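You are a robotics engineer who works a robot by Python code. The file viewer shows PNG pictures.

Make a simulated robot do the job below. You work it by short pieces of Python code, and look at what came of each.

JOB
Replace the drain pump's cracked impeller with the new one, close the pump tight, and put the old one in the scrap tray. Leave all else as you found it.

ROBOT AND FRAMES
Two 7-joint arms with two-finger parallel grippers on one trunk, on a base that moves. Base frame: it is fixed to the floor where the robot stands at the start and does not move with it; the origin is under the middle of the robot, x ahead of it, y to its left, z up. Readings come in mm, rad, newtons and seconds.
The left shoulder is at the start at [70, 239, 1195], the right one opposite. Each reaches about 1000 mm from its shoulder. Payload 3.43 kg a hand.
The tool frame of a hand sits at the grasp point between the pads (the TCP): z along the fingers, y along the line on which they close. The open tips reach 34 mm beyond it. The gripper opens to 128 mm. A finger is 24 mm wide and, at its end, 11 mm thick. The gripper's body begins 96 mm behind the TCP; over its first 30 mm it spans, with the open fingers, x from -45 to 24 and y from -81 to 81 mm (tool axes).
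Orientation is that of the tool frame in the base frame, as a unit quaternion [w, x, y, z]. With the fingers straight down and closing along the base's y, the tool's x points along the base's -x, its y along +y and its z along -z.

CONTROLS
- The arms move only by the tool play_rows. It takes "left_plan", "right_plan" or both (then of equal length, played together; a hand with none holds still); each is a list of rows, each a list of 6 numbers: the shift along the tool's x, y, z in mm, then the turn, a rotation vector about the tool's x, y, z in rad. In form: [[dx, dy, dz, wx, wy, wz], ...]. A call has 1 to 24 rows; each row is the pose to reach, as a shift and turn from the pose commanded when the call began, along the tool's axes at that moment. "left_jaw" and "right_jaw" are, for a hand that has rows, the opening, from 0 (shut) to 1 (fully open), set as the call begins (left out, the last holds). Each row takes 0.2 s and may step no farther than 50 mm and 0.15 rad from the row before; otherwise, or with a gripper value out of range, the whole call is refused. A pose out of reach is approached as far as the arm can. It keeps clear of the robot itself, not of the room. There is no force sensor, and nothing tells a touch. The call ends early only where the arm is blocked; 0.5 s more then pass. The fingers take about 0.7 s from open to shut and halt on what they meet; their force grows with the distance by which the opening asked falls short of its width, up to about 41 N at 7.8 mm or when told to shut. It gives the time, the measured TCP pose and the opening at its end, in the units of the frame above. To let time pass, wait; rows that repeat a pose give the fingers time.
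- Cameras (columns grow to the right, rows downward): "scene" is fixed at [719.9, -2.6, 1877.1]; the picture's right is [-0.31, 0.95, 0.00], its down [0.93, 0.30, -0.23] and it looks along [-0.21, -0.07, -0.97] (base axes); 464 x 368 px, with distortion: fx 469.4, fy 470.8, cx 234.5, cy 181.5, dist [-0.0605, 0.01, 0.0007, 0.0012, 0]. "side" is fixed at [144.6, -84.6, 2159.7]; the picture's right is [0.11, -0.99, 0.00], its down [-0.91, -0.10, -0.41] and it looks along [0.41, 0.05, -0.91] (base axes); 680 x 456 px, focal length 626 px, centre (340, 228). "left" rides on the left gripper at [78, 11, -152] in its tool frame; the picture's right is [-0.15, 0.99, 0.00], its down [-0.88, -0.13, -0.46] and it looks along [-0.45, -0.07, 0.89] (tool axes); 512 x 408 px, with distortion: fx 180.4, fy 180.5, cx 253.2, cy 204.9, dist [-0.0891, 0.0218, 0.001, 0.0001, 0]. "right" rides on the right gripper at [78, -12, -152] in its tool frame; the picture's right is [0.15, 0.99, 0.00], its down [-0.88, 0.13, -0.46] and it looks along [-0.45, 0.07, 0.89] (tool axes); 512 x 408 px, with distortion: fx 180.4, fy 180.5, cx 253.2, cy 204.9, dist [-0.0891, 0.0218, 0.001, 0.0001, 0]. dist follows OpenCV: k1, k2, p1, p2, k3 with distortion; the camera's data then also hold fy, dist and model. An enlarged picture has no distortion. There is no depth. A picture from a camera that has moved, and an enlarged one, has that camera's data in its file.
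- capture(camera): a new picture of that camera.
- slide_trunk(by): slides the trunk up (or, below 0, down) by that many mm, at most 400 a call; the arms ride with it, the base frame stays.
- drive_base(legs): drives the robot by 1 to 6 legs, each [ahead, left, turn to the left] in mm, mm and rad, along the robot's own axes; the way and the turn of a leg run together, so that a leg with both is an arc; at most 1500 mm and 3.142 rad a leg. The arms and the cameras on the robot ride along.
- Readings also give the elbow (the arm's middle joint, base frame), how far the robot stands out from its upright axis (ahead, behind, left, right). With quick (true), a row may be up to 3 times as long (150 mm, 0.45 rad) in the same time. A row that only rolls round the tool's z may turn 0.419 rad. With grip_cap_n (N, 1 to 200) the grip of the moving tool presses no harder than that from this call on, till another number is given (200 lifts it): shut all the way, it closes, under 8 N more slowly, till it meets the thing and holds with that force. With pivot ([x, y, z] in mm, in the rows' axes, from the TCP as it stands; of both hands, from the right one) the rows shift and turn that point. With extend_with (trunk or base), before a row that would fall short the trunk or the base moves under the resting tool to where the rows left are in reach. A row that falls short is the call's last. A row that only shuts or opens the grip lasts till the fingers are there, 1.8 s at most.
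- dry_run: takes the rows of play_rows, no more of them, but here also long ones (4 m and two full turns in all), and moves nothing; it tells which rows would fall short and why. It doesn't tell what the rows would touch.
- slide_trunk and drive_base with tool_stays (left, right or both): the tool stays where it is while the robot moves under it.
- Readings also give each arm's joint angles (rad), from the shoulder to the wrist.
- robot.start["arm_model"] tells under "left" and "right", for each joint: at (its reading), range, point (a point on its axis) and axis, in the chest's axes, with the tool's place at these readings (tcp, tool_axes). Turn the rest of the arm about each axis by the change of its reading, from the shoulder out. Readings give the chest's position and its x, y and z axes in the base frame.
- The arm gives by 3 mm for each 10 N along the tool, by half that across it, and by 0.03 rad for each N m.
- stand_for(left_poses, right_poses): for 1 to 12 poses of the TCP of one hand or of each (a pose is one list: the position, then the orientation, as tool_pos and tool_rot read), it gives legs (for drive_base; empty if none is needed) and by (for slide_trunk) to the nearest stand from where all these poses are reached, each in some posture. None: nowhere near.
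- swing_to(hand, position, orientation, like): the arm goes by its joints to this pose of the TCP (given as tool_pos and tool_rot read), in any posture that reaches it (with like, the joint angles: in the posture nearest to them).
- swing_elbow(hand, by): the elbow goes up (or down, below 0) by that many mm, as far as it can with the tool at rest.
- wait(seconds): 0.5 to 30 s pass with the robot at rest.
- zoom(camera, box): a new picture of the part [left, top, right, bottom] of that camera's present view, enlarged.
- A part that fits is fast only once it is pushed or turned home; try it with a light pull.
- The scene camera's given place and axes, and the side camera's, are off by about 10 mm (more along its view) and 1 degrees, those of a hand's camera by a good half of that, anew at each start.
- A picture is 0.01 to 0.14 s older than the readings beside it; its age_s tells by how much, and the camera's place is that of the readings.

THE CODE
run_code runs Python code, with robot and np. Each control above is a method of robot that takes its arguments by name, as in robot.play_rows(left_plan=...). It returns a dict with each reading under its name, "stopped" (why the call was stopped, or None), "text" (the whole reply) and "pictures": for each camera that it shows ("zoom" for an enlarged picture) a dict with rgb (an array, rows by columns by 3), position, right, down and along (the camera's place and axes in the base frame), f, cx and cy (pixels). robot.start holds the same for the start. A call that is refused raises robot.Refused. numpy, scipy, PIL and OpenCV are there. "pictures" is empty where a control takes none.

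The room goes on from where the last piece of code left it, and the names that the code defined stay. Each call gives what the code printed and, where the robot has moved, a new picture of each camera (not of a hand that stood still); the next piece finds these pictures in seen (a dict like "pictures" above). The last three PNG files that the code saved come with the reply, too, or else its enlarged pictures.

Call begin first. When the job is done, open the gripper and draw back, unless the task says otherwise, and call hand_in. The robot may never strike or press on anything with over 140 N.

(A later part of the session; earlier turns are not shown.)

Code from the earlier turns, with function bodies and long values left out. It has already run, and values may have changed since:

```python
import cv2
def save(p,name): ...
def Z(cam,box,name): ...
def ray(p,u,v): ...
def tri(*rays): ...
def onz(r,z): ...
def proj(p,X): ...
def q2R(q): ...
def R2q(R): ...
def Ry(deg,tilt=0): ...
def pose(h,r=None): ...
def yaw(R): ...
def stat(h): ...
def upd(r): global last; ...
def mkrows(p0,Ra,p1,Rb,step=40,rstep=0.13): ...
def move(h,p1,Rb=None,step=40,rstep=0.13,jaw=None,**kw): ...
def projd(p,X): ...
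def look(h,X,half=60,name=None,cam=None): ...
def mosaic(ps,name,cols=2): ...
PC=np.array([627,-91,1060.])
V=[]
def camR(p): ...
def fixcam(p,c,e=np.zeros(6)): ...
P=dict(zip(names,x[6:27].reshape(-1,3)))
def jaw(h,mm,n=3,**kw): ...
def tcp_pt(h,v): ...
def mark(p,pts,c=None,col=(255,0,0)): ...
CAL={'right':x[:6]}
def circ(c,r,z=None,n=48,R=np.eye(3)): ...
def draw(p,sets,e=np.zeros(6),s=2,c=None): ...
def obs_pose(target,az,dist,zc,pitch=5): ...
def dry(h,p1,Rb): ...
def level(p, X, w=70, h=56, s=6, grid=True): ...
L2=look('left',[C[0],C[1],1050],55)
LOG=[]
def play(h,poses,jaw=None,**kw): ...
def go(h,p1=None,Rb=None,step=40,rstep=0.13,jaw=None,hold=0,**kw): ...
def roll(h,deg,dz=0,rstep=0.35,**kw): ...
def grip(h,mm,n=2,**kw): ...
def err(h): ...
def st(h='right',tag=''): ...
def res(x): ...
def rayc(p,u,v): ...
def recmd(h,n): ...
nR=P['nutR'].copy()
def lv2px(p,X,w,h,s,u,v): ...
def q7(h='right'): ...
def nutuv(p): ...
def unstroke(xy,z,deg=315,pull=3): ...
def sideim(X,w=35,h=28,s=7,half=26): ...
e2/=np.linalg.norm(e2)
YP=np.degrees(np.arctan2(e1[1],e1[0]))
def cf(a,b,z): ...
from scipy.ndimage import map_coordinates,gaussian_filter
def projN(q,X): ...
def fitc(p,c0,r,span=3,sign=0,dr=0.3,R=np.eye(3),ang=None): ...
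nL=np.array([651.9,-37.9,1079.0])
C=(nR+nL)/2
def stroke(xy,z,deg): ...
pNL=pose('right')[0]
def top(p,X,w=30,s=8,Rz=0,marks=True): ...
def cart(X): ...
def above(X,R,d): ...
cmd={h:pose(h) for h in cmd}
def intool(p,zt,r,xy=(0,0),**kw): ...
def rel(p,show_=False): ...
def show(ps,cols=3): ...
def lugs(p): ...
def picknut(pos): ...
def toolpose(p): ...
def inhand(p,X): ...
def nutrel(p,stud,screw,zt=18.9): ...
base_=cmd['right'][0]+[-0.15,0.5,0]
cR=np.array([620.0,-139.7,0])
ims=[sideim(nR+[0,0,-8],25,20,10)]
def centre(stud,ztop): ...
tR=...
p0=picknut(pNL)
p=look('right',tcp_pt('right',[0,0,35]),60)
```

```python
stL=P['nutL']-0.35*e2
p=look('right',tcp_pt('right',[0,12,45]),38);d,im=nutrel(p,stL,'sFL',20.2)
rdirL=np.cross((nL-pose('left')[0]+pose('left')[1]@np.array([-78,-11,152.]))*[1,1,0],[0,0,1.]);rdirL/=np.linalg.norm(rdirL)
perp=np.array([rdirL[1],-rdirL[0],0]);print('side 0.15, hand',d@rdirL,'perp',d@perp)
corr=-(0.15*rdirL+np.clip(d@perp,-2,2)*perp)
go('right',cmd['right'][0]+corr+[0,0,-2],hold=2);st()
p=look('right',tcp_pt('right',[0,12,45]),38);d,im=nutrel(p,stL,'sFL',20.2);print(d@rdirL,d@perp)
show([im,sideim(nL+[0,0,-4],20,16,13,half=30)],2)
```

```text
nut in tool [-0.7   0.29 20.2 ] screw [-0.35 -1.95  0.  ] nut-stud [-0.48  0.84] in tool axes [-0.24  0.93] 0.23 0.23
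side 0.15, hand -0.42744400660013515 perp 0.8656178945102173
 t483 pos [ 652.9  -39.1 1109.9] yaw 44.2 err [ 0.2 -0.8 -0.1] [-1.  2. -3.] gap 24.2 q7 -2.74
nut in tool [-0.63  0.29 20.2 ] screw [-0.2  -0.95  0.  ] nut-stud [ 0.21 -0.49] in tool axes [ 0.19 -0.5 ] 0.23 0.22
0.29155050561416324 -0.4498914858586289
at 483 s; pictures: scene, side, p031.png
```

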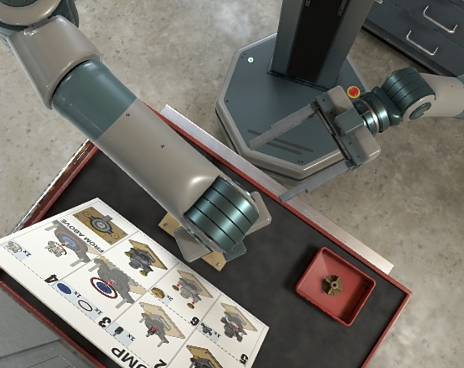

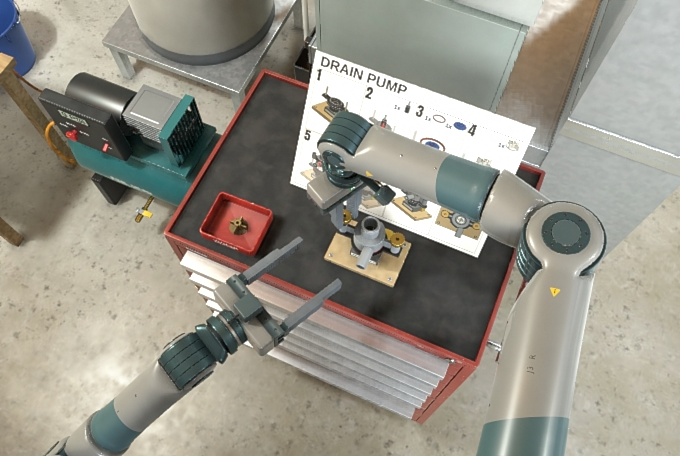

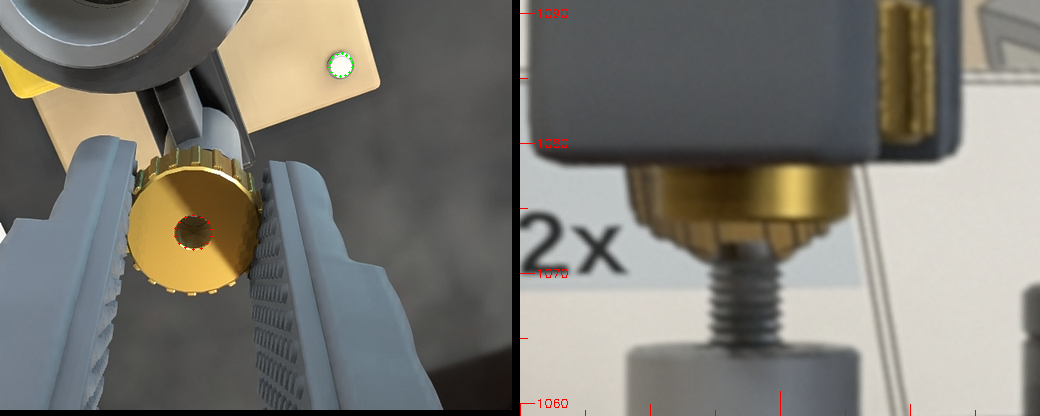

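```python
base_=cmd['right'][0]-0.5*rdirL+0.3*perp
for dz in (-2,-3.5,-5,-6.5,-8.3):
    go('right',base_+[0,0,dz],step=1.5,hold=1);st()
SV=lambda X:sideim(X+[0,0,-8],25,20,10,half=28)
ims=[SV(nL)]
roll('right',-90,dz=-0.25,rstep=0.15);st()
roll('right',-220,dz=-0.6,rstep=0.25);st();ims.append(SV(nL));tL=310
go('right',cmd['right'][0]+[0,0,4.5],hold=2);st('right','pull');ims.append(SV(nL))
go('right',cmd['right'][0]+[0,0,-2.5],hold=1)
show(ims)
```

```text
t484 pos [ 653.3  -37.5 1108.2] yaw 44.2 err [0.6 0.2 0.2] [-1.  2. -3.] gap 24.2 q7 -2.74
 t484 pos [ 652.6  -38.1 1107.3] yaw 44.2 err [-0.1 -0.4  0.8] [-1.  2. -3.] gap 24.2 q7 -2.74
 t485 pos [ 652.3  -37.9 1104. ] yaw 44.2 err [-0.4 -0.2 -1. ] [-1.  2. -3.] gap 24.2 q7 -2.74
 t486 pos [ 652.3  -37.9 1104. ] yaw 44.2 err [-0.4 -0.2  0.5] [-1.  2. -3.] gap 24.2 q7 -2.74
 t486 pos [ 652.3  -37.9 1104. ] yaw 44.2 err [-0.4 -0.2  2.3] [-1.  2. -3.] gap 24.2 q7 -2.74
 t489 pos [ 652.3  -37.5 1103.7] yaw -45.6 err [-0.4  0.2  2.2] [-1.  3.  1.] gap 24.2 q7 -1.17
 t494 pos [ 651.9  -38.  1104.1] yaw 94.6 err [-0.8 -0.3  3.2] [-1. -1.  5.] gap 24.2 q7 2.65
pull t494 pos [ 651.9  -38.  1104.1] yaw 94.6 err [-0.8 -0.3 -1.3] [-1. -1.  5.] gap 24.2 q7 2.65
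at 495 s; pictures: scene, right, side, p032.png
```

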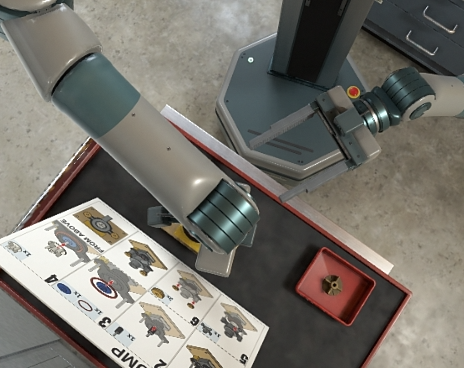

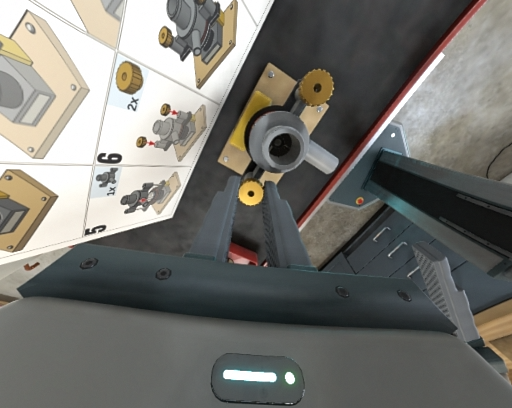

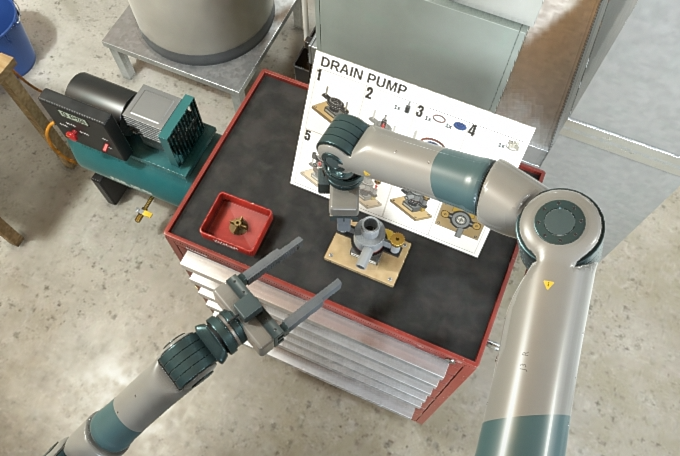

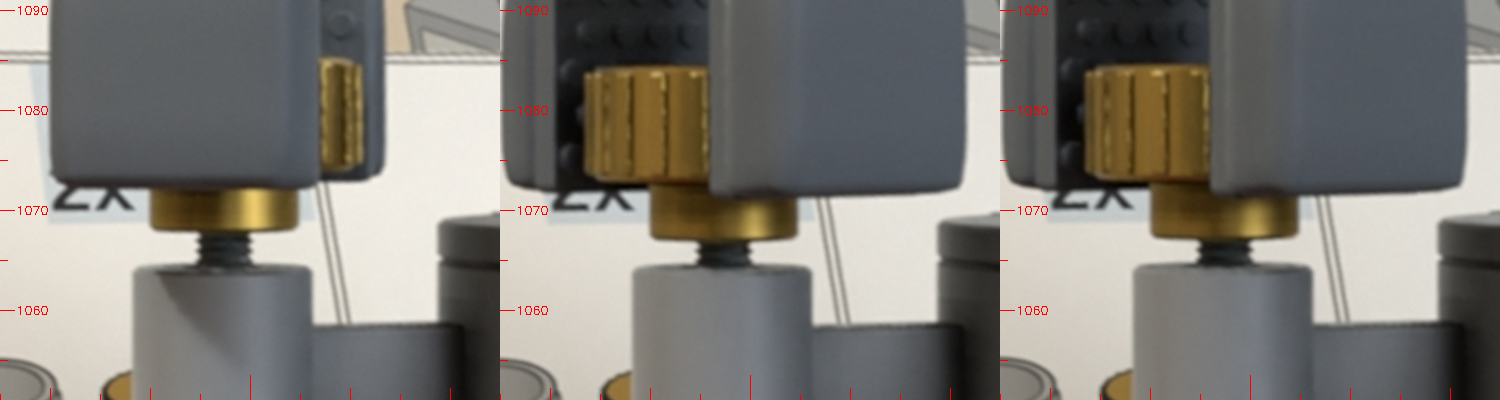

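```python
cL=np.array([652.4,-37.9,0])
for i in range(3):
    stroke(cL,1102.0,-310);tL+=310
ims=[SV(nL)]
grip('right',37,n=3);print(centre(nL,1079.6))
def ribs(stud,ztop,N=None,p=None):
    p=p or look('right',stud,26);c,_=fitc(p,np.r_[stud[:2],ztop],3.5,sign=1);q=fixcam(p,CAL['right'])
    _,R=toolpose(p);a0=np.radians(yaw(R));out=[]
    g=p['rgb'].astype(float);g=(g[...,0]-g[...,2])
    t=a0+np.radians(np.linspace(-55,55,221))
    prof=np.mean([map_coordinates(g,projN(q,c+np.c_[r_*np.cos(t),r_*np.sin(t),0*t])[::-1],order=1) for r_ in (13.3,13.5,13.7)],0)
    prof=(prof-gaussian_filter(prof,20))*np.hanning(len(t))
    if N is None: return [(n,round(abs((prof*np.exp(-1j*n*t)).sum()))) for n in range(16,28)]
    z=(prof*np.exp(-1j*N*t)).sum();return (-np.degrees(np.angle(z))/N)%(360/N),abs(z),p
print(ribs(nL,1079.6));pp=ribs(nL,1079.6,20)[2];ims.append(top(pp,np.r_[nL[:2],1079.6],17,12))
go('right',np.r_[cL[:2],1150],step=12);go('right',np.r_[cR[:2],1150])
roll('right',np.degrees(q7()+2.78),rstep=0.4)
cR=np.array([619.6,-140.5,0]);go('right',np.r_[cR[:2],1102.3],step=10,hold=1);st();print(centre(nR,1080.6))
stroke(cR,1102.3,-310);tR+=310;ims.append(SV(nR));print(tL,tR)
show(ims)
```

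```text
t506 pos [ 653.4  -37.8 1100.8] yaw 95.3 err [ 1.   0.1 -0.3] [-4.  4. -4.] gap 24.6 q7 2.64
 t518 pos [ 652.   -37.7 1102.1] yaw 95.4 err [-0.4  0.2  1. ] [-2.  4. -4.] gap 24.5 q7 2.63
 t530 pos [ 652.4  -38.8 1099.4] yaw 95.6 err [ 0.  -0.9 -1.7] [-4.  1. -1.] gap 24.3 q7 2.63
(array([ 0.22,  1.44, -0.  ]), array([-1.41, -0.36, 22.93]))
[(16, 1024), (17, 1677), (18, 2298), (19, 2730), (20, 2855), (21, 2638), (22, 2140), (23, 1498), (24, 874), (25, 404), (26, 193), (27, 176)]
 t539 pos [ 619.3 -140.9 1102.3] yaw 44.5 err [-0.3 -0.4  0. ] [-1.  2. -0.] gap 36.9 q7 -2.76
(array([ 0.41,  1.68, -0.  ]), array([-1.47,  0.91, 22.29]))
 t546 pos [ 620.2 -141.5 1100.4] yaw 94.5 err [ 0.6 -1.  -1. ] [-3. -0. -1.] gap 24.2 q7 2.66
1240 1240
at 546 s; pictures: scene, right, side, p033.png
```

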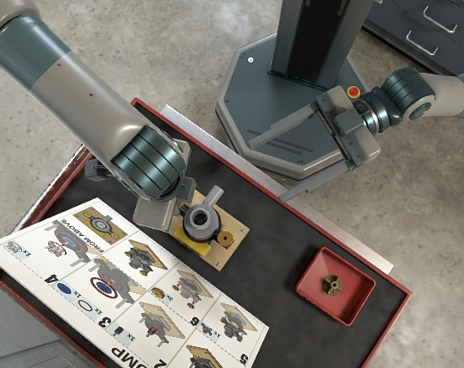

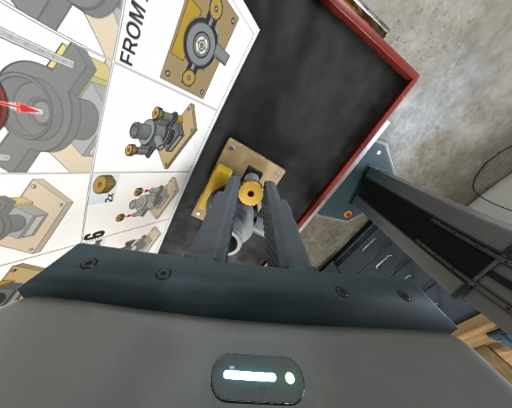

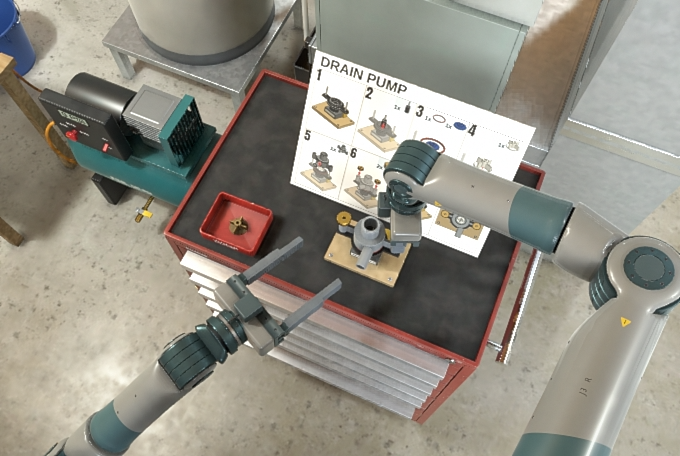

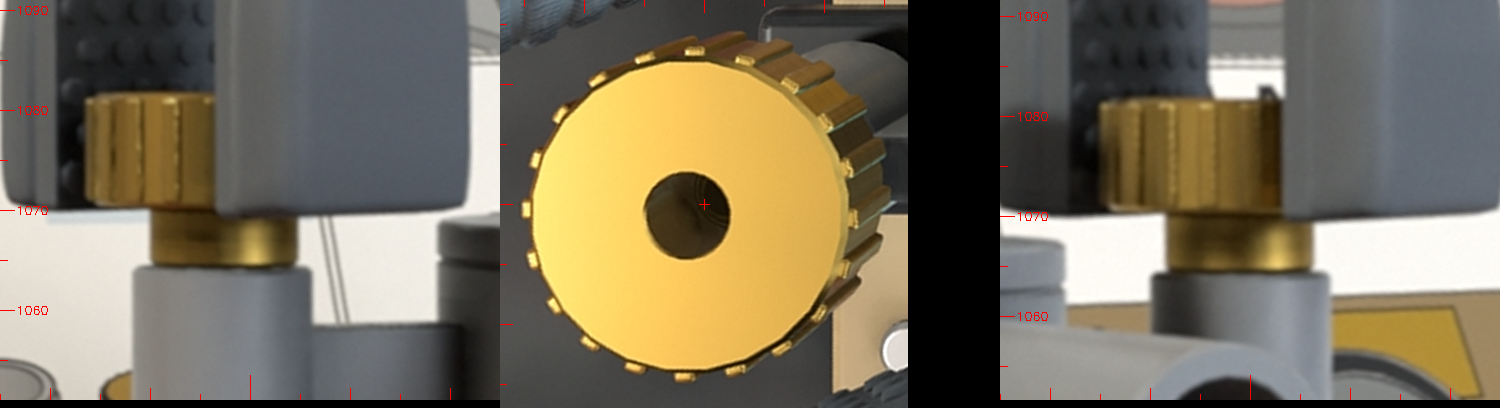

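```python
def relphase(stud,ztop):
    ph,amp,p=ribs(stud,ztop,20);return (ph-yaw(toolpose(p)[1]))%18,amp
def approach(xy,z=1102.8):
    grip('right',37,n=3)
    if np.linalg.norm(cmd['right'][0][:2]-xy[:2])>5:
        go('right',np.r_[cmd['right'][0][:2],1150],step=12);go('right',np.r_[xy[:2],1150])
    b=np.degrees(q7()+2.7)
    if b>3: roll('right',b,rstep=0.4)
    go('right',np.r_[xy[:2],z],step=10,hold=1);grip('right',0,n=3)
def tighten(stud,steps,deg=12,ztop=1079.4,maxslip=14):
    ph0,_=relphase(stud,ztop);slip=0;out=[]
    for i in range(steps):
        roll('right',-deg,dz=-deg/360,rstep=0.11)
        ph,amp=relphase(stud,ztop);d=(ph-ph0+4)%18-4;slip+=d;ph0=ph
        out.append('%d: lag %d slip %.1f'%((i+1)*deg,err('right')[1][2],slip))
        if slip>maxslip or err('right')[1][2]>35: break
    print(' | '.join(out));st();return (i+1)*deg-slip
cR=np.array([619.9,-140.0,0]);cL=np.array([652.5,-37.4,0])
approach(cR);tR+=tighten(nR,8)
approach(cL);tL+=tighten(nL,8);print(tR,tL)
show([SV(nL),SV(nR)])
```

```text
12: lag 0 slip 0.4 | 24: lag 0 slip 9.1 | 36: lag 1 slip 17.4
 t556 pos [ 619.5 -141.  1103.1] yaw 5.6 err [-0.4 -1.   0.4] [2. 2. 2.] gap 24.6 q7 -2.08
12: lag 0 slip -0.6 | 24: lag -3 slip -1.0 | 36: lag 0 slip -1.0 | 48: lag -1 slip -1.3 | 60: lag -3 slip -1.0 | 72: lag 1 slip -0.6 | 84: lag 0 slip 1.1 | 96: lag 0 slip 9.6
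 t570 pos [ 652.7  -37.2 1103.4] yaw -53.8 err [0.2 0.2 0.9] [3. 1. 0.] gap 24.5 q7 -1.03
1258.587089481438 1326.3988010757362
at 570 s; pictures: scene, right, side, p034.png
```

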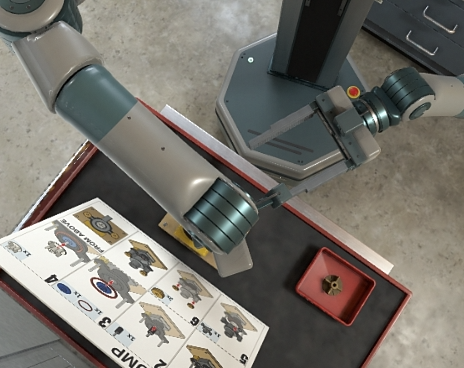

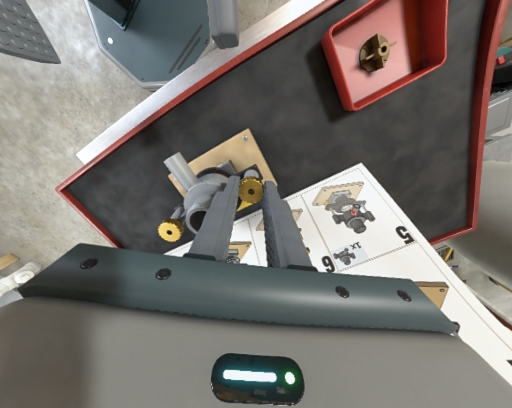

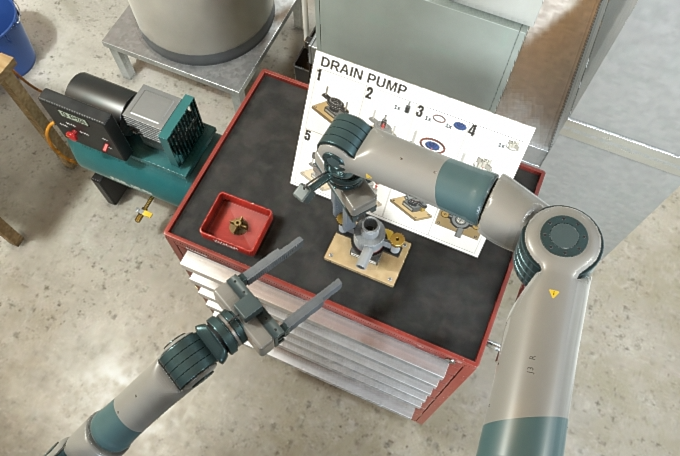

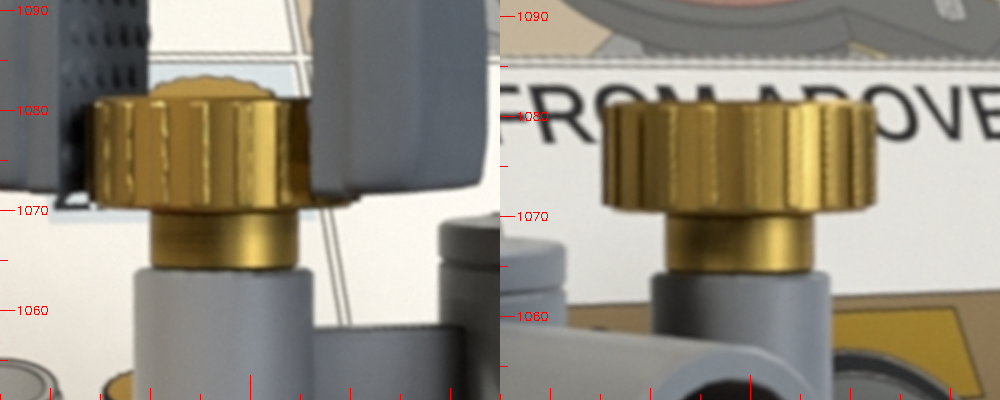

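```python
ims=[];sv=[]
for i in range(4):
    if i: roll('right',-6,rstep=0.11)
    ph,amp,p=ribs(nL,1079.4,20);c,_=fitc(p,np.r_[nL[:2],1079.4],3.5,sign=1)
    print('phase %.1f amp %.0f yaw %.1f'%(ph,amp,yaw(toolpose(p)[1])),c);st()
    ims.append(top(p,c,17,12));sv.append(sideim(nL+[0,0,-8],17,14,12,half=28))
show(ims+sv,4)
```

```text
phase 3.1 amp 123 yaw -54.0 [ 653.3   -38.35 1079.4 ]
 t570 pos [ 652.7  -37.2 1103.4] yaw -53.8 err [0.2 0.2 0.9] [3. 1. 0.] gap 24.5 q7 -1.03
phase 13.8 amp 846 yaw -59.7 [ 652.85  -37.8  1079.4 ]
 t571 pos [ 652.6  -37.2 1103.4] yaw -59.6 err [0.1 0.2 0.9] [ 2. -1.  5.] gap 24.5 q7 -0.93
phase 1.4 amp 275 yaw -66.0 [ 653.4   -38.35 1079.4 ]
 t572 pos [ 652.5  -37.3 1103.3] yaw -65.9 err [0.  0.1 0.8] [ 1.  2. -1.] gap 24.5 q7 -0.81
phase 10.8 amp 1218 yaw -71.8 [ 653.1  -38.8 1079.4]
 t572 pos [ 652.4  -37.3 1103.3] yaw -71.6 err [-0.1  0.1  0.8] [ 2. -1.  4.] gap 24.5 q7 -0.71
at 572 s; pictures: scene, right, side, p035.png
```

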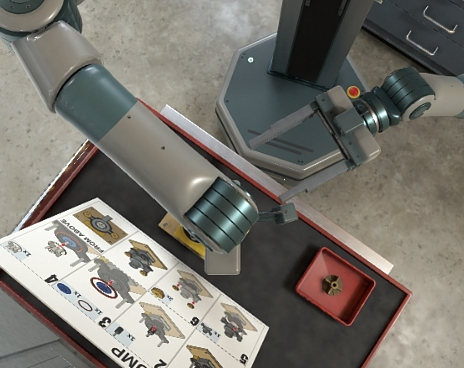

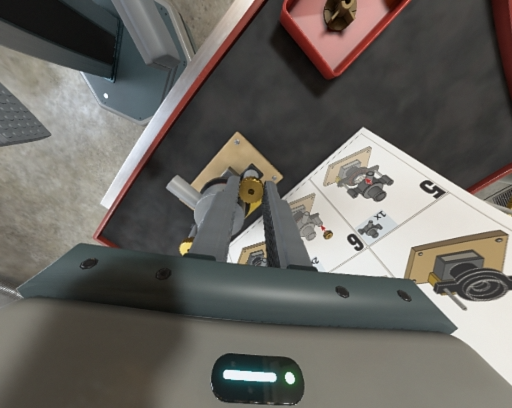

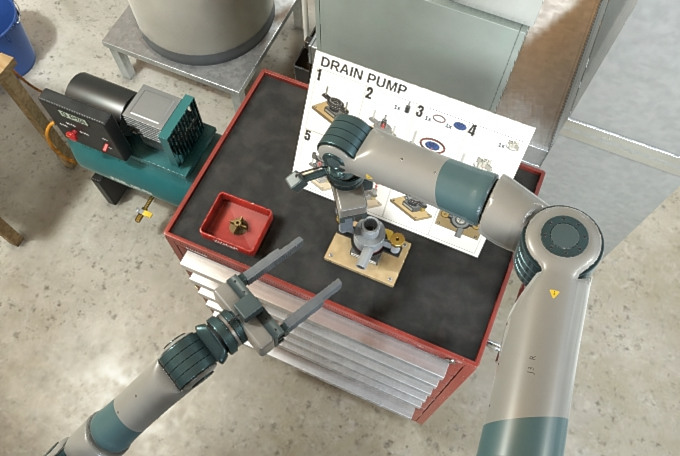

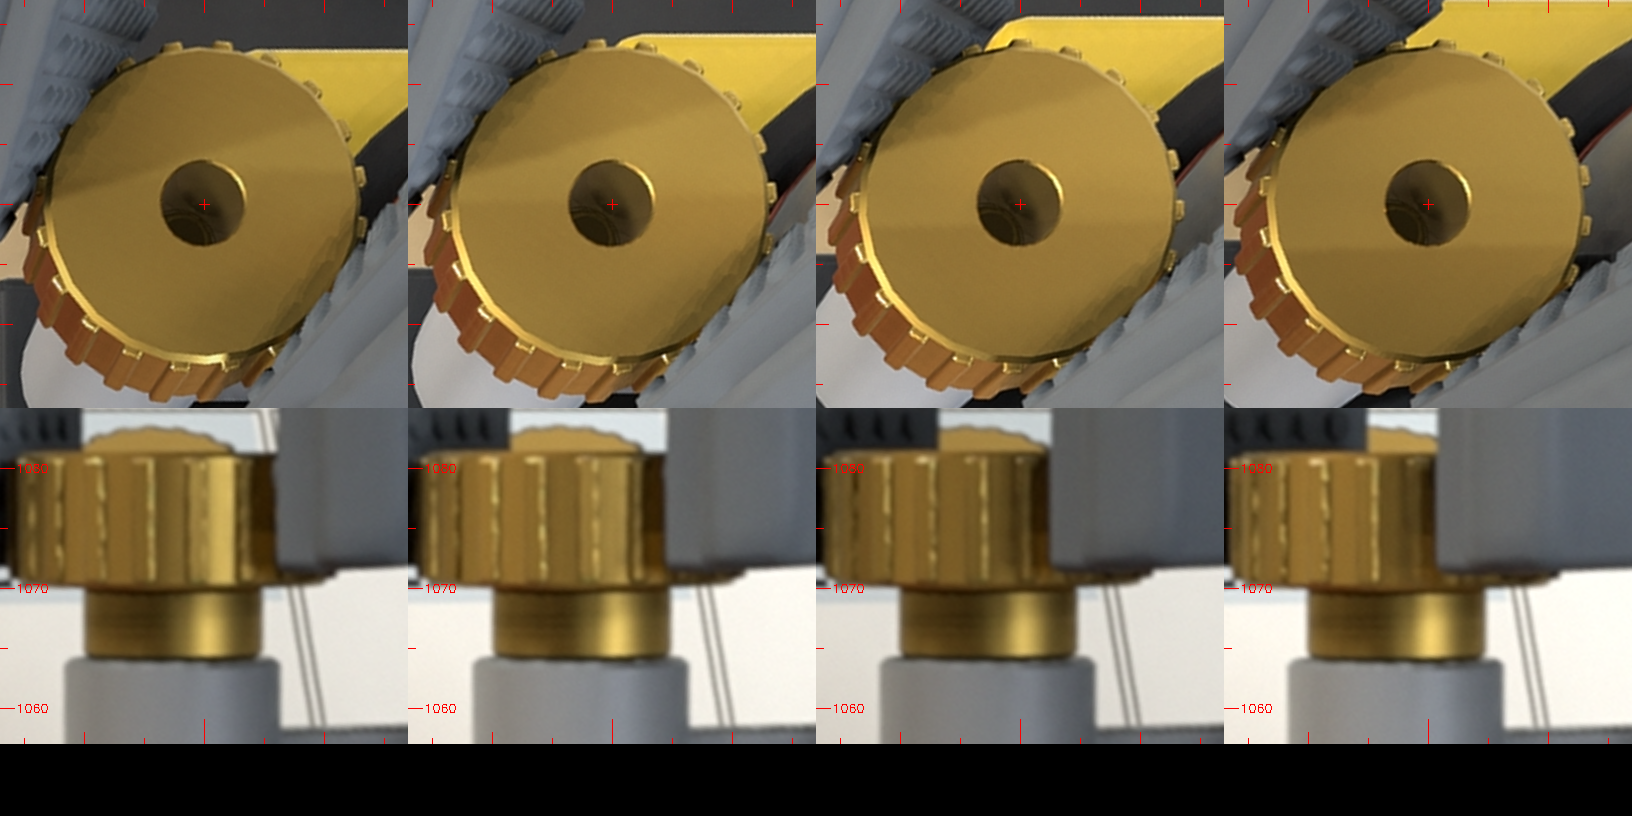

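```python
tL=1354;tR=1276
def wall(stud,ztop=1079.3):
    p=look('right',stud,26);c,_=fitc(p,np.r_[stud[:2],ztop],3.5,sign=1);q=fixcam(p,CAL['right'])
    t=np.radians(yaw(toolpose(p)[1])+180+np.arange(-50,50,0.25));zs=np.arange(-1.0,9.5,0.125)
    X=c+np.stack([13.6*np.cos(t)[None]+0*zs[:,None],13.6*np.sin(t)[None]+0*zs[:,None],-zs[:,None]+0*t[None]],-1)
    u,v=projN(q,X);return cv2.remap(p['rgb'],u.astype('f'),v.astype('f'),cv2.INTER_CUBIC)
def wphase(w):
    g=np.log(w[24:72].astype(float).mean((0,2))+10);g=np.abs(np.gradient(gaussian_filter(g,1.5)));g=(g-g.mean())*np.hanning(len(g))
    z=(g*np.exp(-1j*20*np.radians(np.arange(-50,50,0.25)))).sum();return (-np.degrees(np.angle(z))/20)%18
def tighten(stud,steps,deg=12,maxlag=30):
    ws=[wall(stud)];out=['%.1f'%wphase(ws[0])]
    for i in range(steps):
        roll('right',-deg,dz=-deg/360,rstep=0.11);ws.append(wall(stud))
        out.append('%d: lag %d ph %.1f'%((i+1)*deg,err('right')[1][2],wphase(ws[-1])))
        if err('right')[1][2]>maxlag: break
    print(' | '.join(out));st();return np.vstack([w[8:60] for w in ws])
approach(cR);w1=tighten(nR,11);tR+=132
approach(cL);w2=tighten(nL,6);tL+=72;print(tR,tL)
show([w1,w2,np.vstack([SV(nL),SV(nR)])])
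```

```text
3.3 | 12: lag 0 ph 6.0 | 24: lag -1 ph 7.2 | 36: lag -1 ph 7.0 | 48: lag -2 ph 7.7 | 60: lag -2 ph 3.9 | 72: lag -1 ph 1.3 | 84: lag 1 ph 1.7 | 96: lag 3 ph 3.7 | 108: lag 0 ph 1.7 | 120: lag 3 ph 1.9 | 132: lag 5 ph 2.6
 t590 pos [ 619.7 -140.6 1103.8] yaw -90.6 err [-0.2 -0.6  1.4] [1. 1. 6.] gap 24.8 q7 -0.40
4.6 | 12: lag 4 ph 5.8 | 24: lag 1 ph 6.9 | 36: lag 3 ph 5.8 | 48: lag 4 ph 3.8 | 60: lag 5 ph 2.5 | 72: lag 7 ph 2.3
 t603 pos [ 652.1  -37.4 1103.2] yaw -29.4 err [-0.4  0.   0.6] [3. 3. 8.] gap 24.2 q7 -1.45
1408 1426
at 603 s; pictures: scene, right, side, p036.png
```

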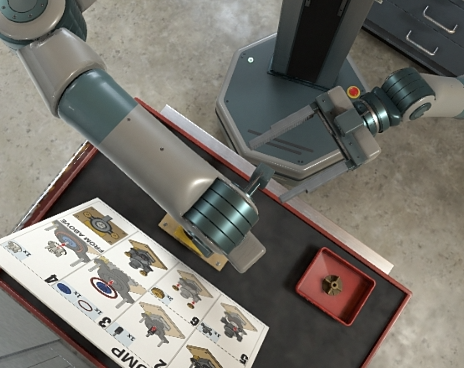

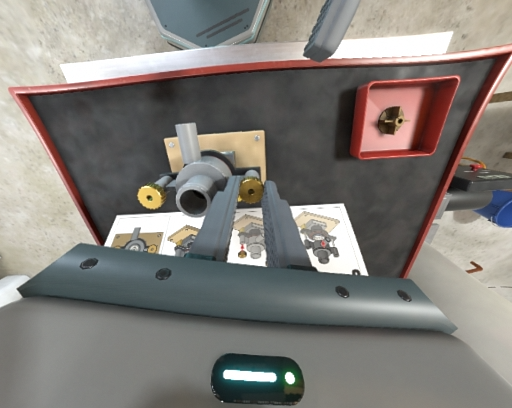

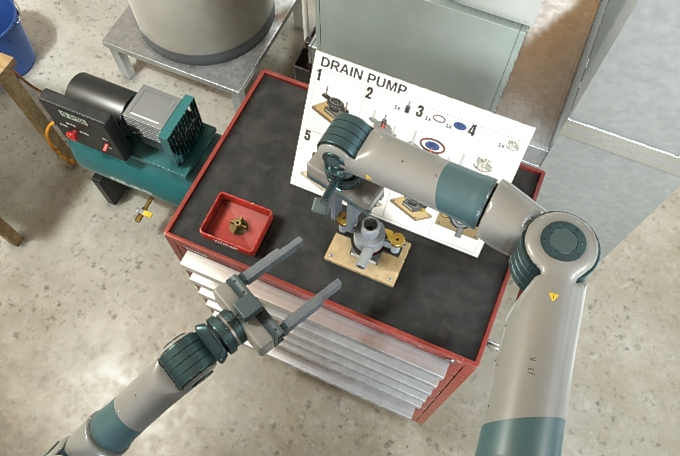

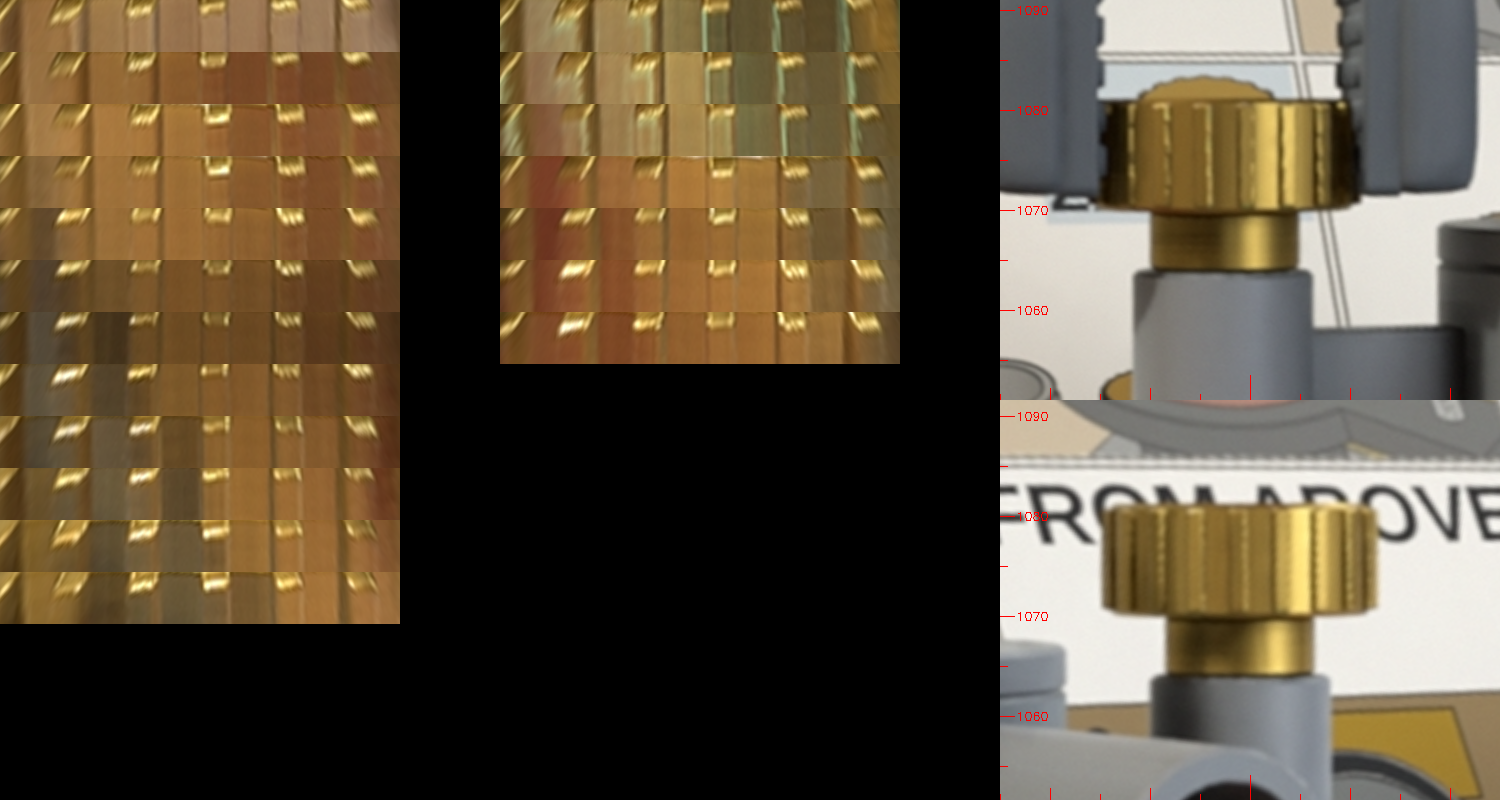

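```python
w2=tighten(nL,3,maxlag=24);tL+=36
approach(cR);w1=tighten(nR,5,maxlag=24);tR+=60;print(tR,tL)
show([w2,w1])
```

```text
2.3 | 12: lag 0 ph 3.8 | 24: lag 5 ph 4.2 | 36: lag 2 ph 4.2
 t606 pos [ 651.8  -37.7 1103.2] yaw -65.8 err [-0.7 -0.3  0.7] [1. 2. 2.] gap 24.2 q7 -0.82
15.0 | 12: lag 6 ph 17.6 | 24: lag -1 ph 1.4 | 36: lag 7 ph 17.4 | 48: lag 4 ph 17.4 | 60: lag 2 ph 17.5
 t619 pos [ 620.3 -139.9 1104.6] yaw -18.4 err [0.4 0.1 2. ] [0. 0. 3.] gap 24.1 q7 -1.66
1468 1462
at 619 s; pictures: scene, right, side, p037.png
```

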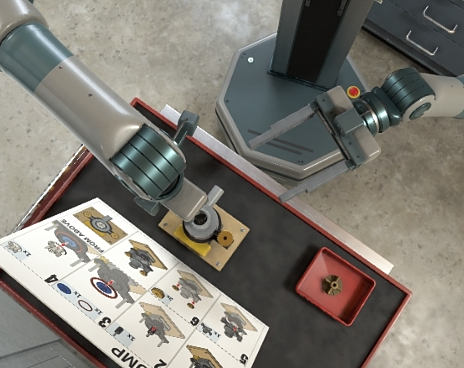

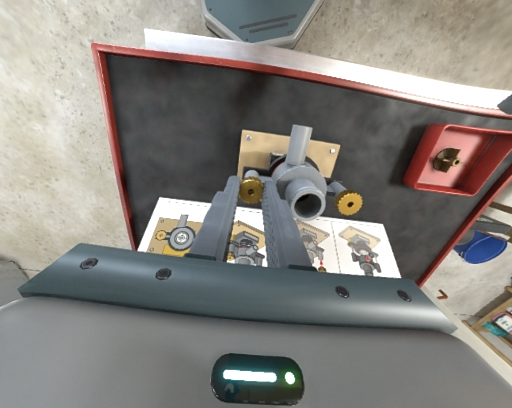

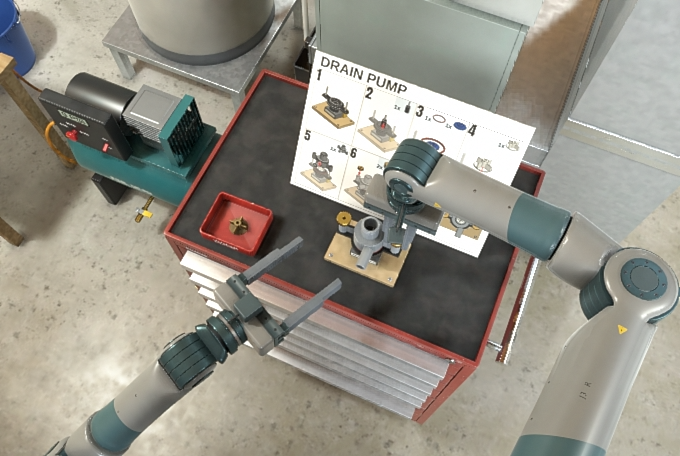

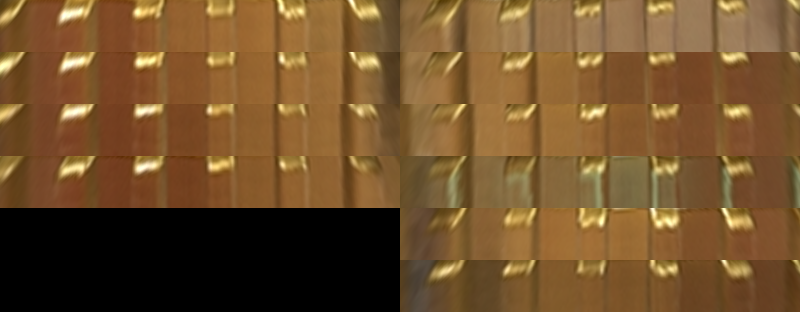

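```python
w1=tighten(nR,3,maxlag=20);tR+=36
approach(cL);w2=tighten(nL,6,maxlag=20);tL+=72;print(tR,tL)
show([w1,w2,np.vstack([SV(nL),SV(nR)])])
```

```text
17.4 | 12: lag 5 ph 14.9 | 24: lag 4 ph 13.9 | 36: lag 5 ph 16.5
 t622 pos [ 620.3 -139.9 1104.5] yaw -54.3 err [0.4 0.1 2. ] [ 2. -1.  6.] gap 24.1 q7 -1.03
7.4 | 12: lag 8 ph 6.3 | 24: lag 8 ph 9.2 | 36: lag 10 ph 8.2 | 48: lag 10 ph 7.0 | 60: lag 12 ph 4.3 | 72: lag 9 ph 14.8
 t635 pos [ 651.9  -38.1 1104. ] yaw -29.5 err [-0.6 -0.7  1.4] [ 2. -1. 10.] gap 24.4 q7 -1.45
1504 1534
at 635 s; pictures: scene, right, side, p038.png
```

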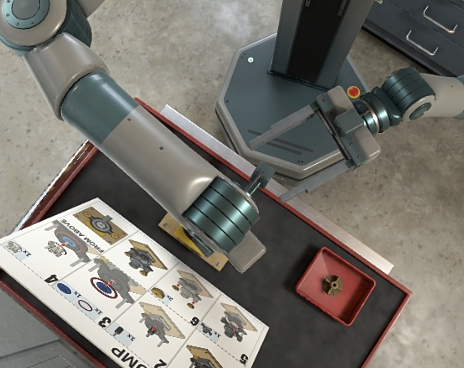

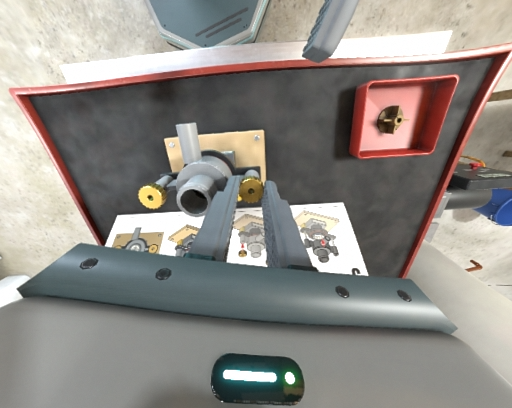

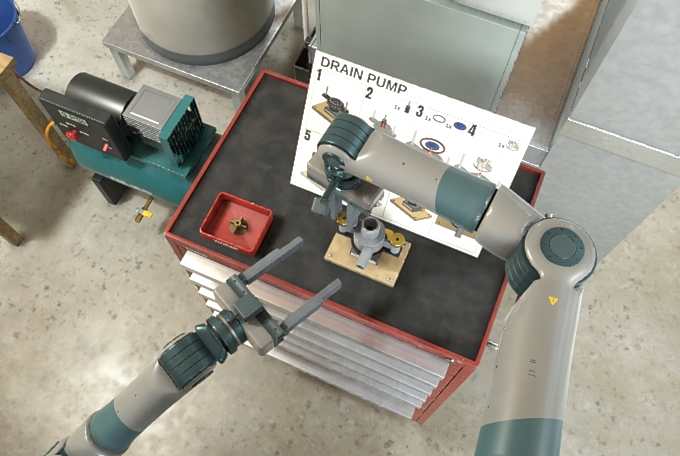

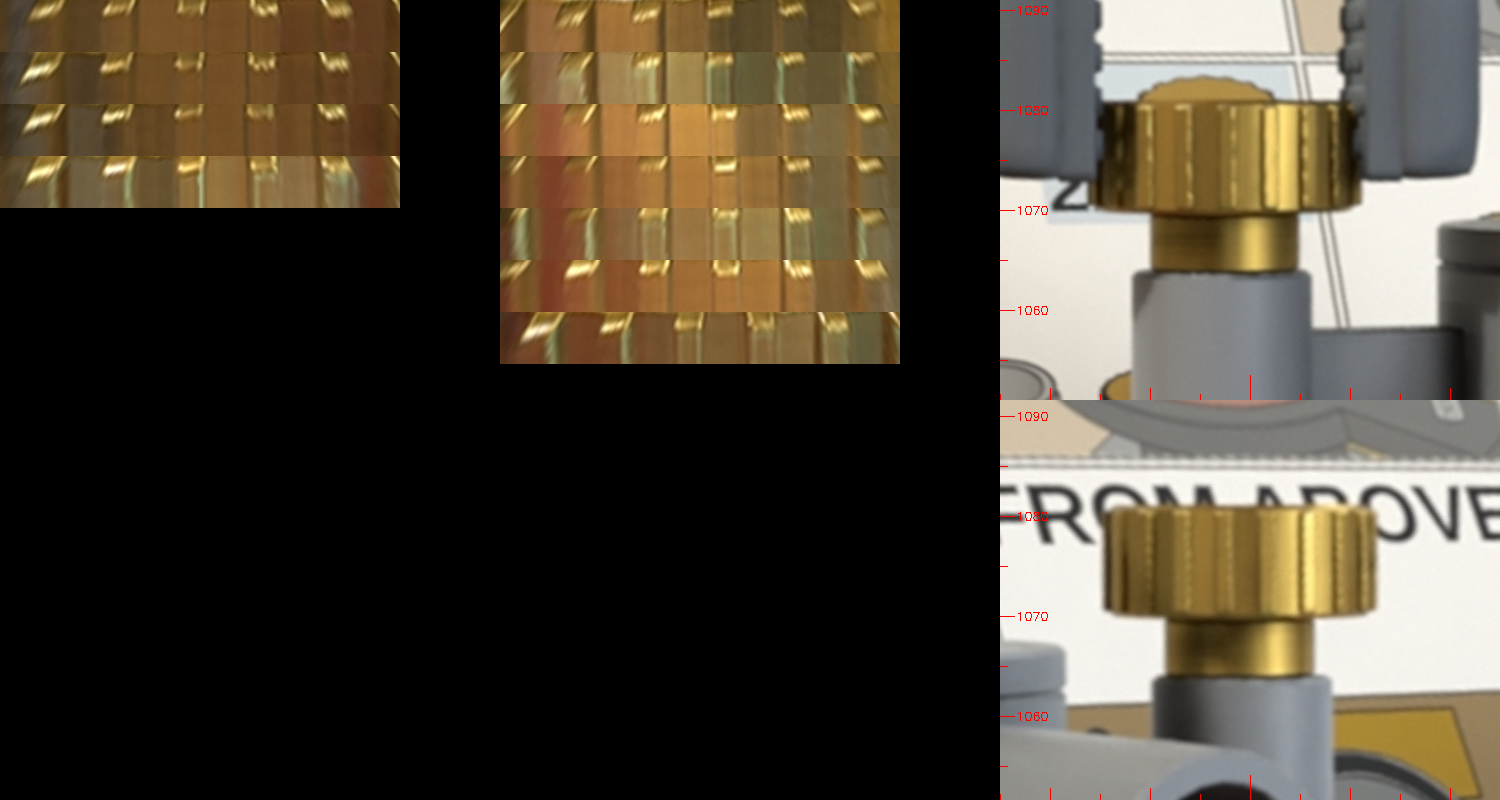

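```python
approach(cR,1101.6);w1=tighten(nR,6,maxlag=25)
approach(cL,1101.6);w2=tighten(nL,5,deg=6,maxlag=25)
show([w1,w2,np.vstack([SV(nL),SV(nR)])])
```

```text
9.6 | 12: lag 10 ph 15.1 | 24: lag 9 ph 16.1 | 36: lag 13 ph 16.8 | 48: lag 14 ph 16.1 | 60: lag 11 ph 15.8 | 72: lag 13 ph 12.6
 t648 pos [ 619.  -139.9 1103.3] yaw -29.8 err [-0.9  0.1  1.9] [-2.  1. 14.] gap 24.3 q7 -1.46
16.0 | 6: lag 16 ph 0.3 | 12: lag 10 ph 6.7 | 18: lag 2 ph 11.6 | 24: lag 5 ph 0.7 | 30: lag 16 ph 5.6
 t660 pos [ 651.6  -38.7 1103.5] yaw 13.0 err [-0.9 -1.3  2. ] [ 2. -2. 17.] gap 24.2 q7 -2.20
at 660 s; pictures: scene, right, side, p039.png
```

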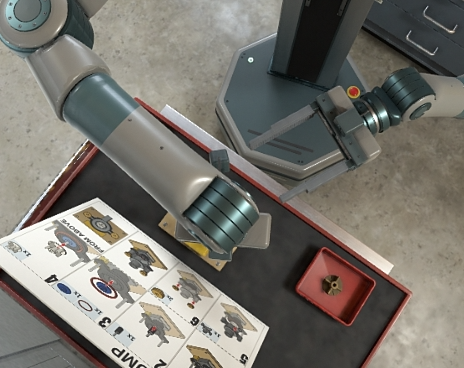

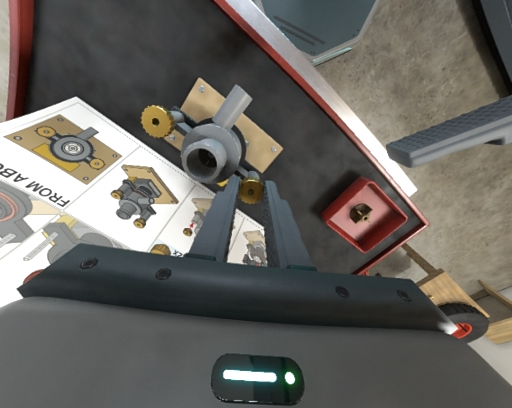

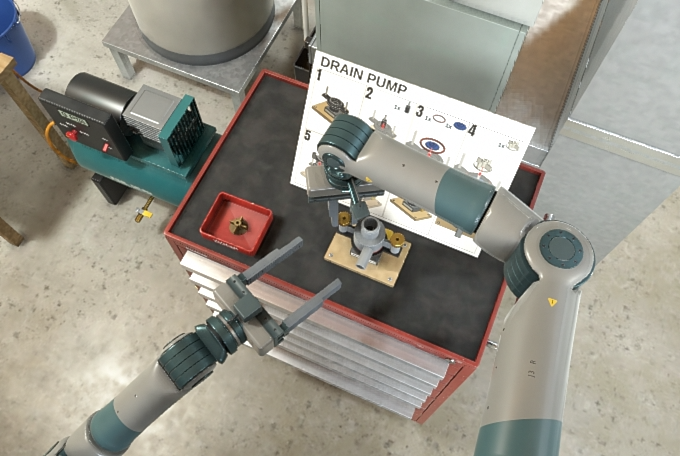

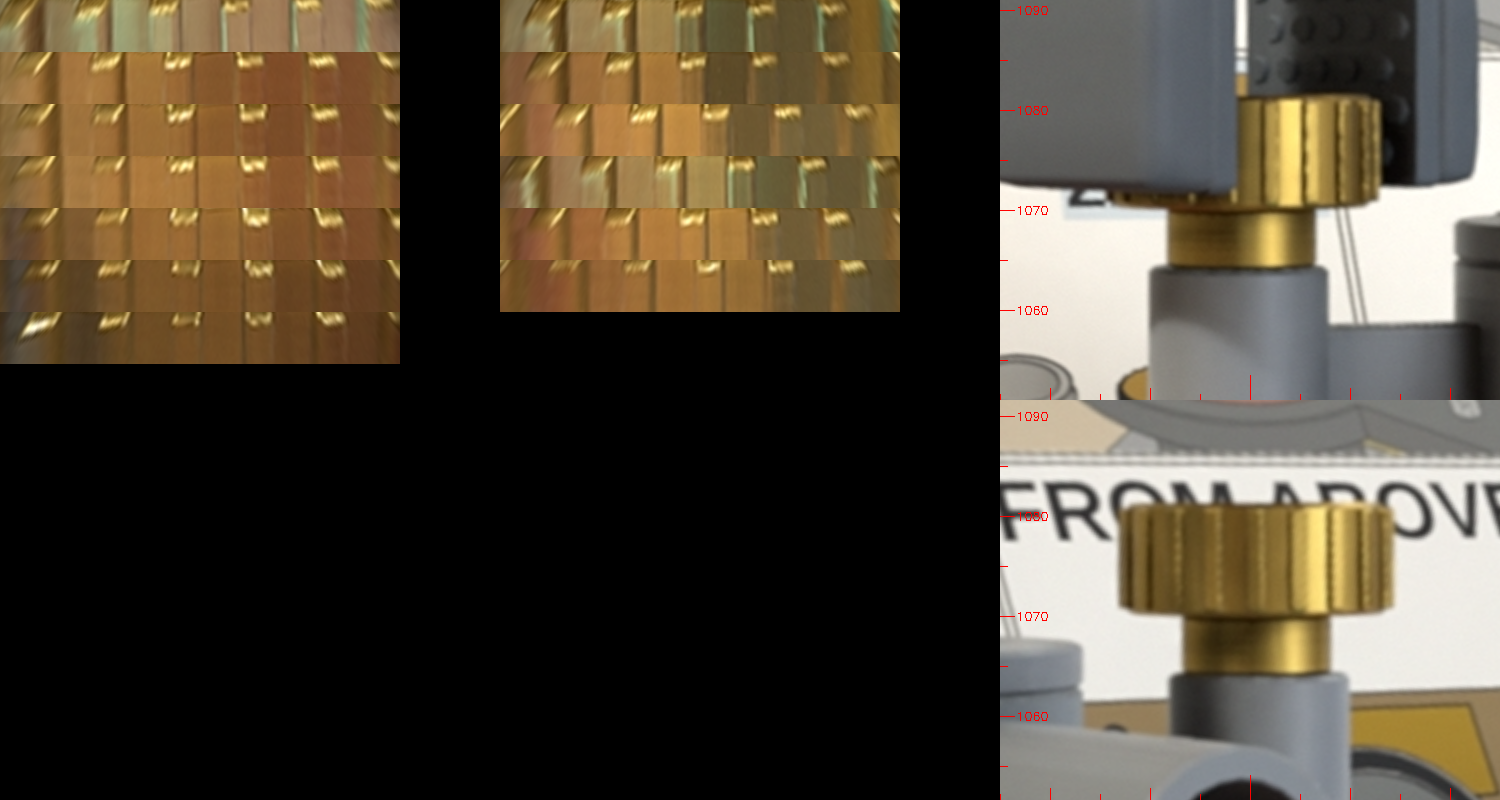

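```python
approach(cR,1101.2);w1=tighten(nR,9,deg=8,maxlag=26)
show([w1,SV(nR)])
```

```text
16.6 | 8: lag 9 ph 4.6 | 16: lag 16 ph 10.2 | 24: lag 21 ph 13.6 | 32: lag 18 ph 17.3 | 40: lag 13 ph 4.3 | 48: lag 3 ph 14.0 | 56: lag 14 ph 1.9 | 64: lag 14 ph 5.6 | 72: lag 14 ph 11.6
 t675 pos [ 619.7 -140.5 1103.1] yaw -29.7 err [-0.2 -0.5  2.1] [ 4.  5. 14.] gap 24.8 q7 -1.47
at 675 s; pictures: scene, right, side, p040.png
```

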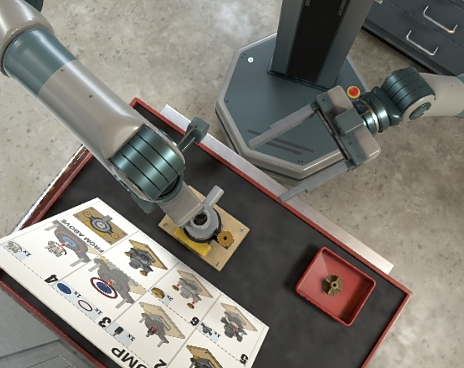

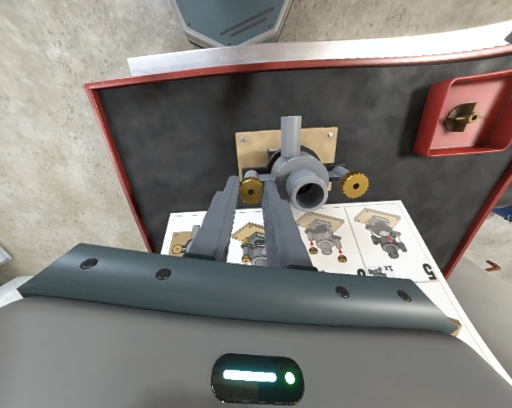

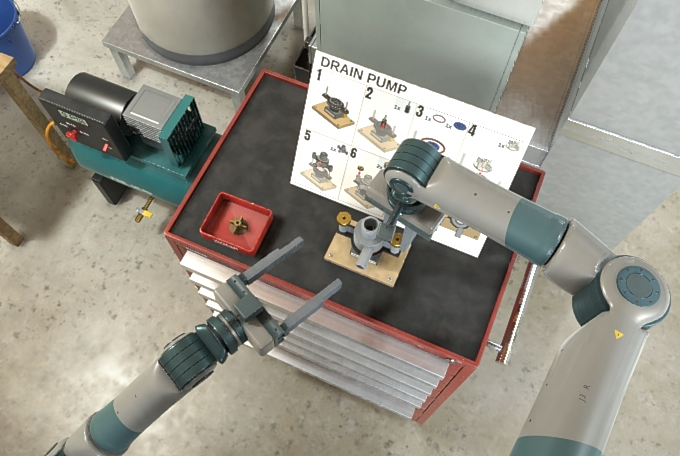

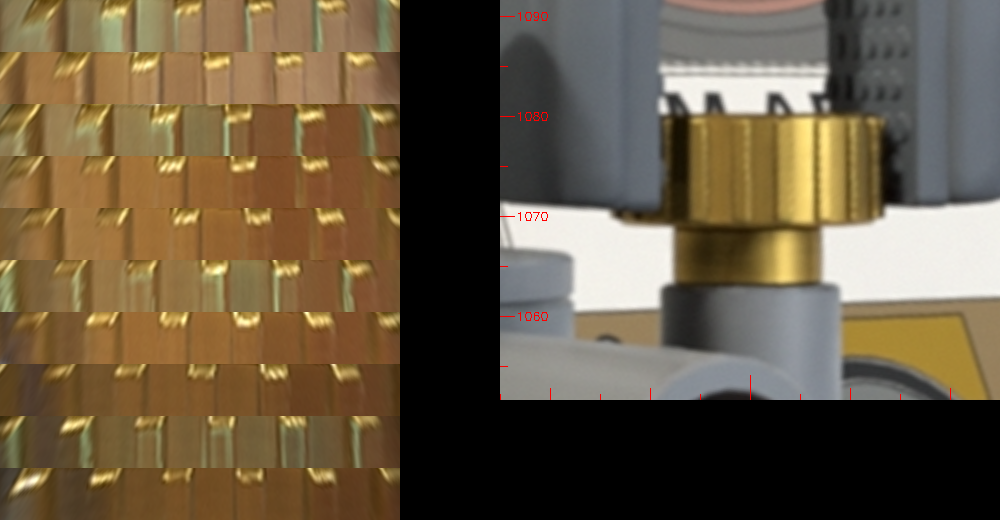

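```python
approach(cL,1101.2);w2=tighten(nL,4,deg=6,maxlag=24)
grip('right',40,n=3);go('right',np.r_[cL[:2],1160],step=12);st()
go('right',[620,-89,1170],Ry(YP),jaw=128,hold=1)
fin=look('right',PC,55)
go('right',cf(60,0,1200),hold=1);inl=look('right',np.r_[C[:2],1070],30)
go('right',[560,-200,1230]);go('right',[470,-270,1290]);st()
Lf=look('left',[C[0],C[1],1050],55)
show([level(L2,np.r_[C[:2],1050],80,55,5),level(Lf,np.r_[C[:2],1050],80,55,5)],2)
show([V[1],fin,inl,w2],4 if False else 2)
```

```text
8.5 | 6: lag 14 ph 11.0 | 12: lag 13 ph 11.8 | 18: lag 18 ph 12.2 | 24: lag 15 ph 12.8
 t686 pos [ 651.7  -37.9 1102.4] yaw 18.9 err [-0.8 -0.5  1.3] [ 0. -2. 16.] gap 24.3 q7 -2.30
 t688 pos [ 652.8  -37.7 1162.5] yaw 17.8 err [ 0.3 -0.3  2.5] [-2.  2. -3.] gap 40.2 q7 -2.28
 t694 pos [ 469.3 -270.7 1292.2] yaw -17.7 err [-0.7 -0.7  2.2] [-0. -2. -3.] gap 127.5 q7 -1.56
at 694 s; pictures: scene, right, side, p041.png, p042.png
```

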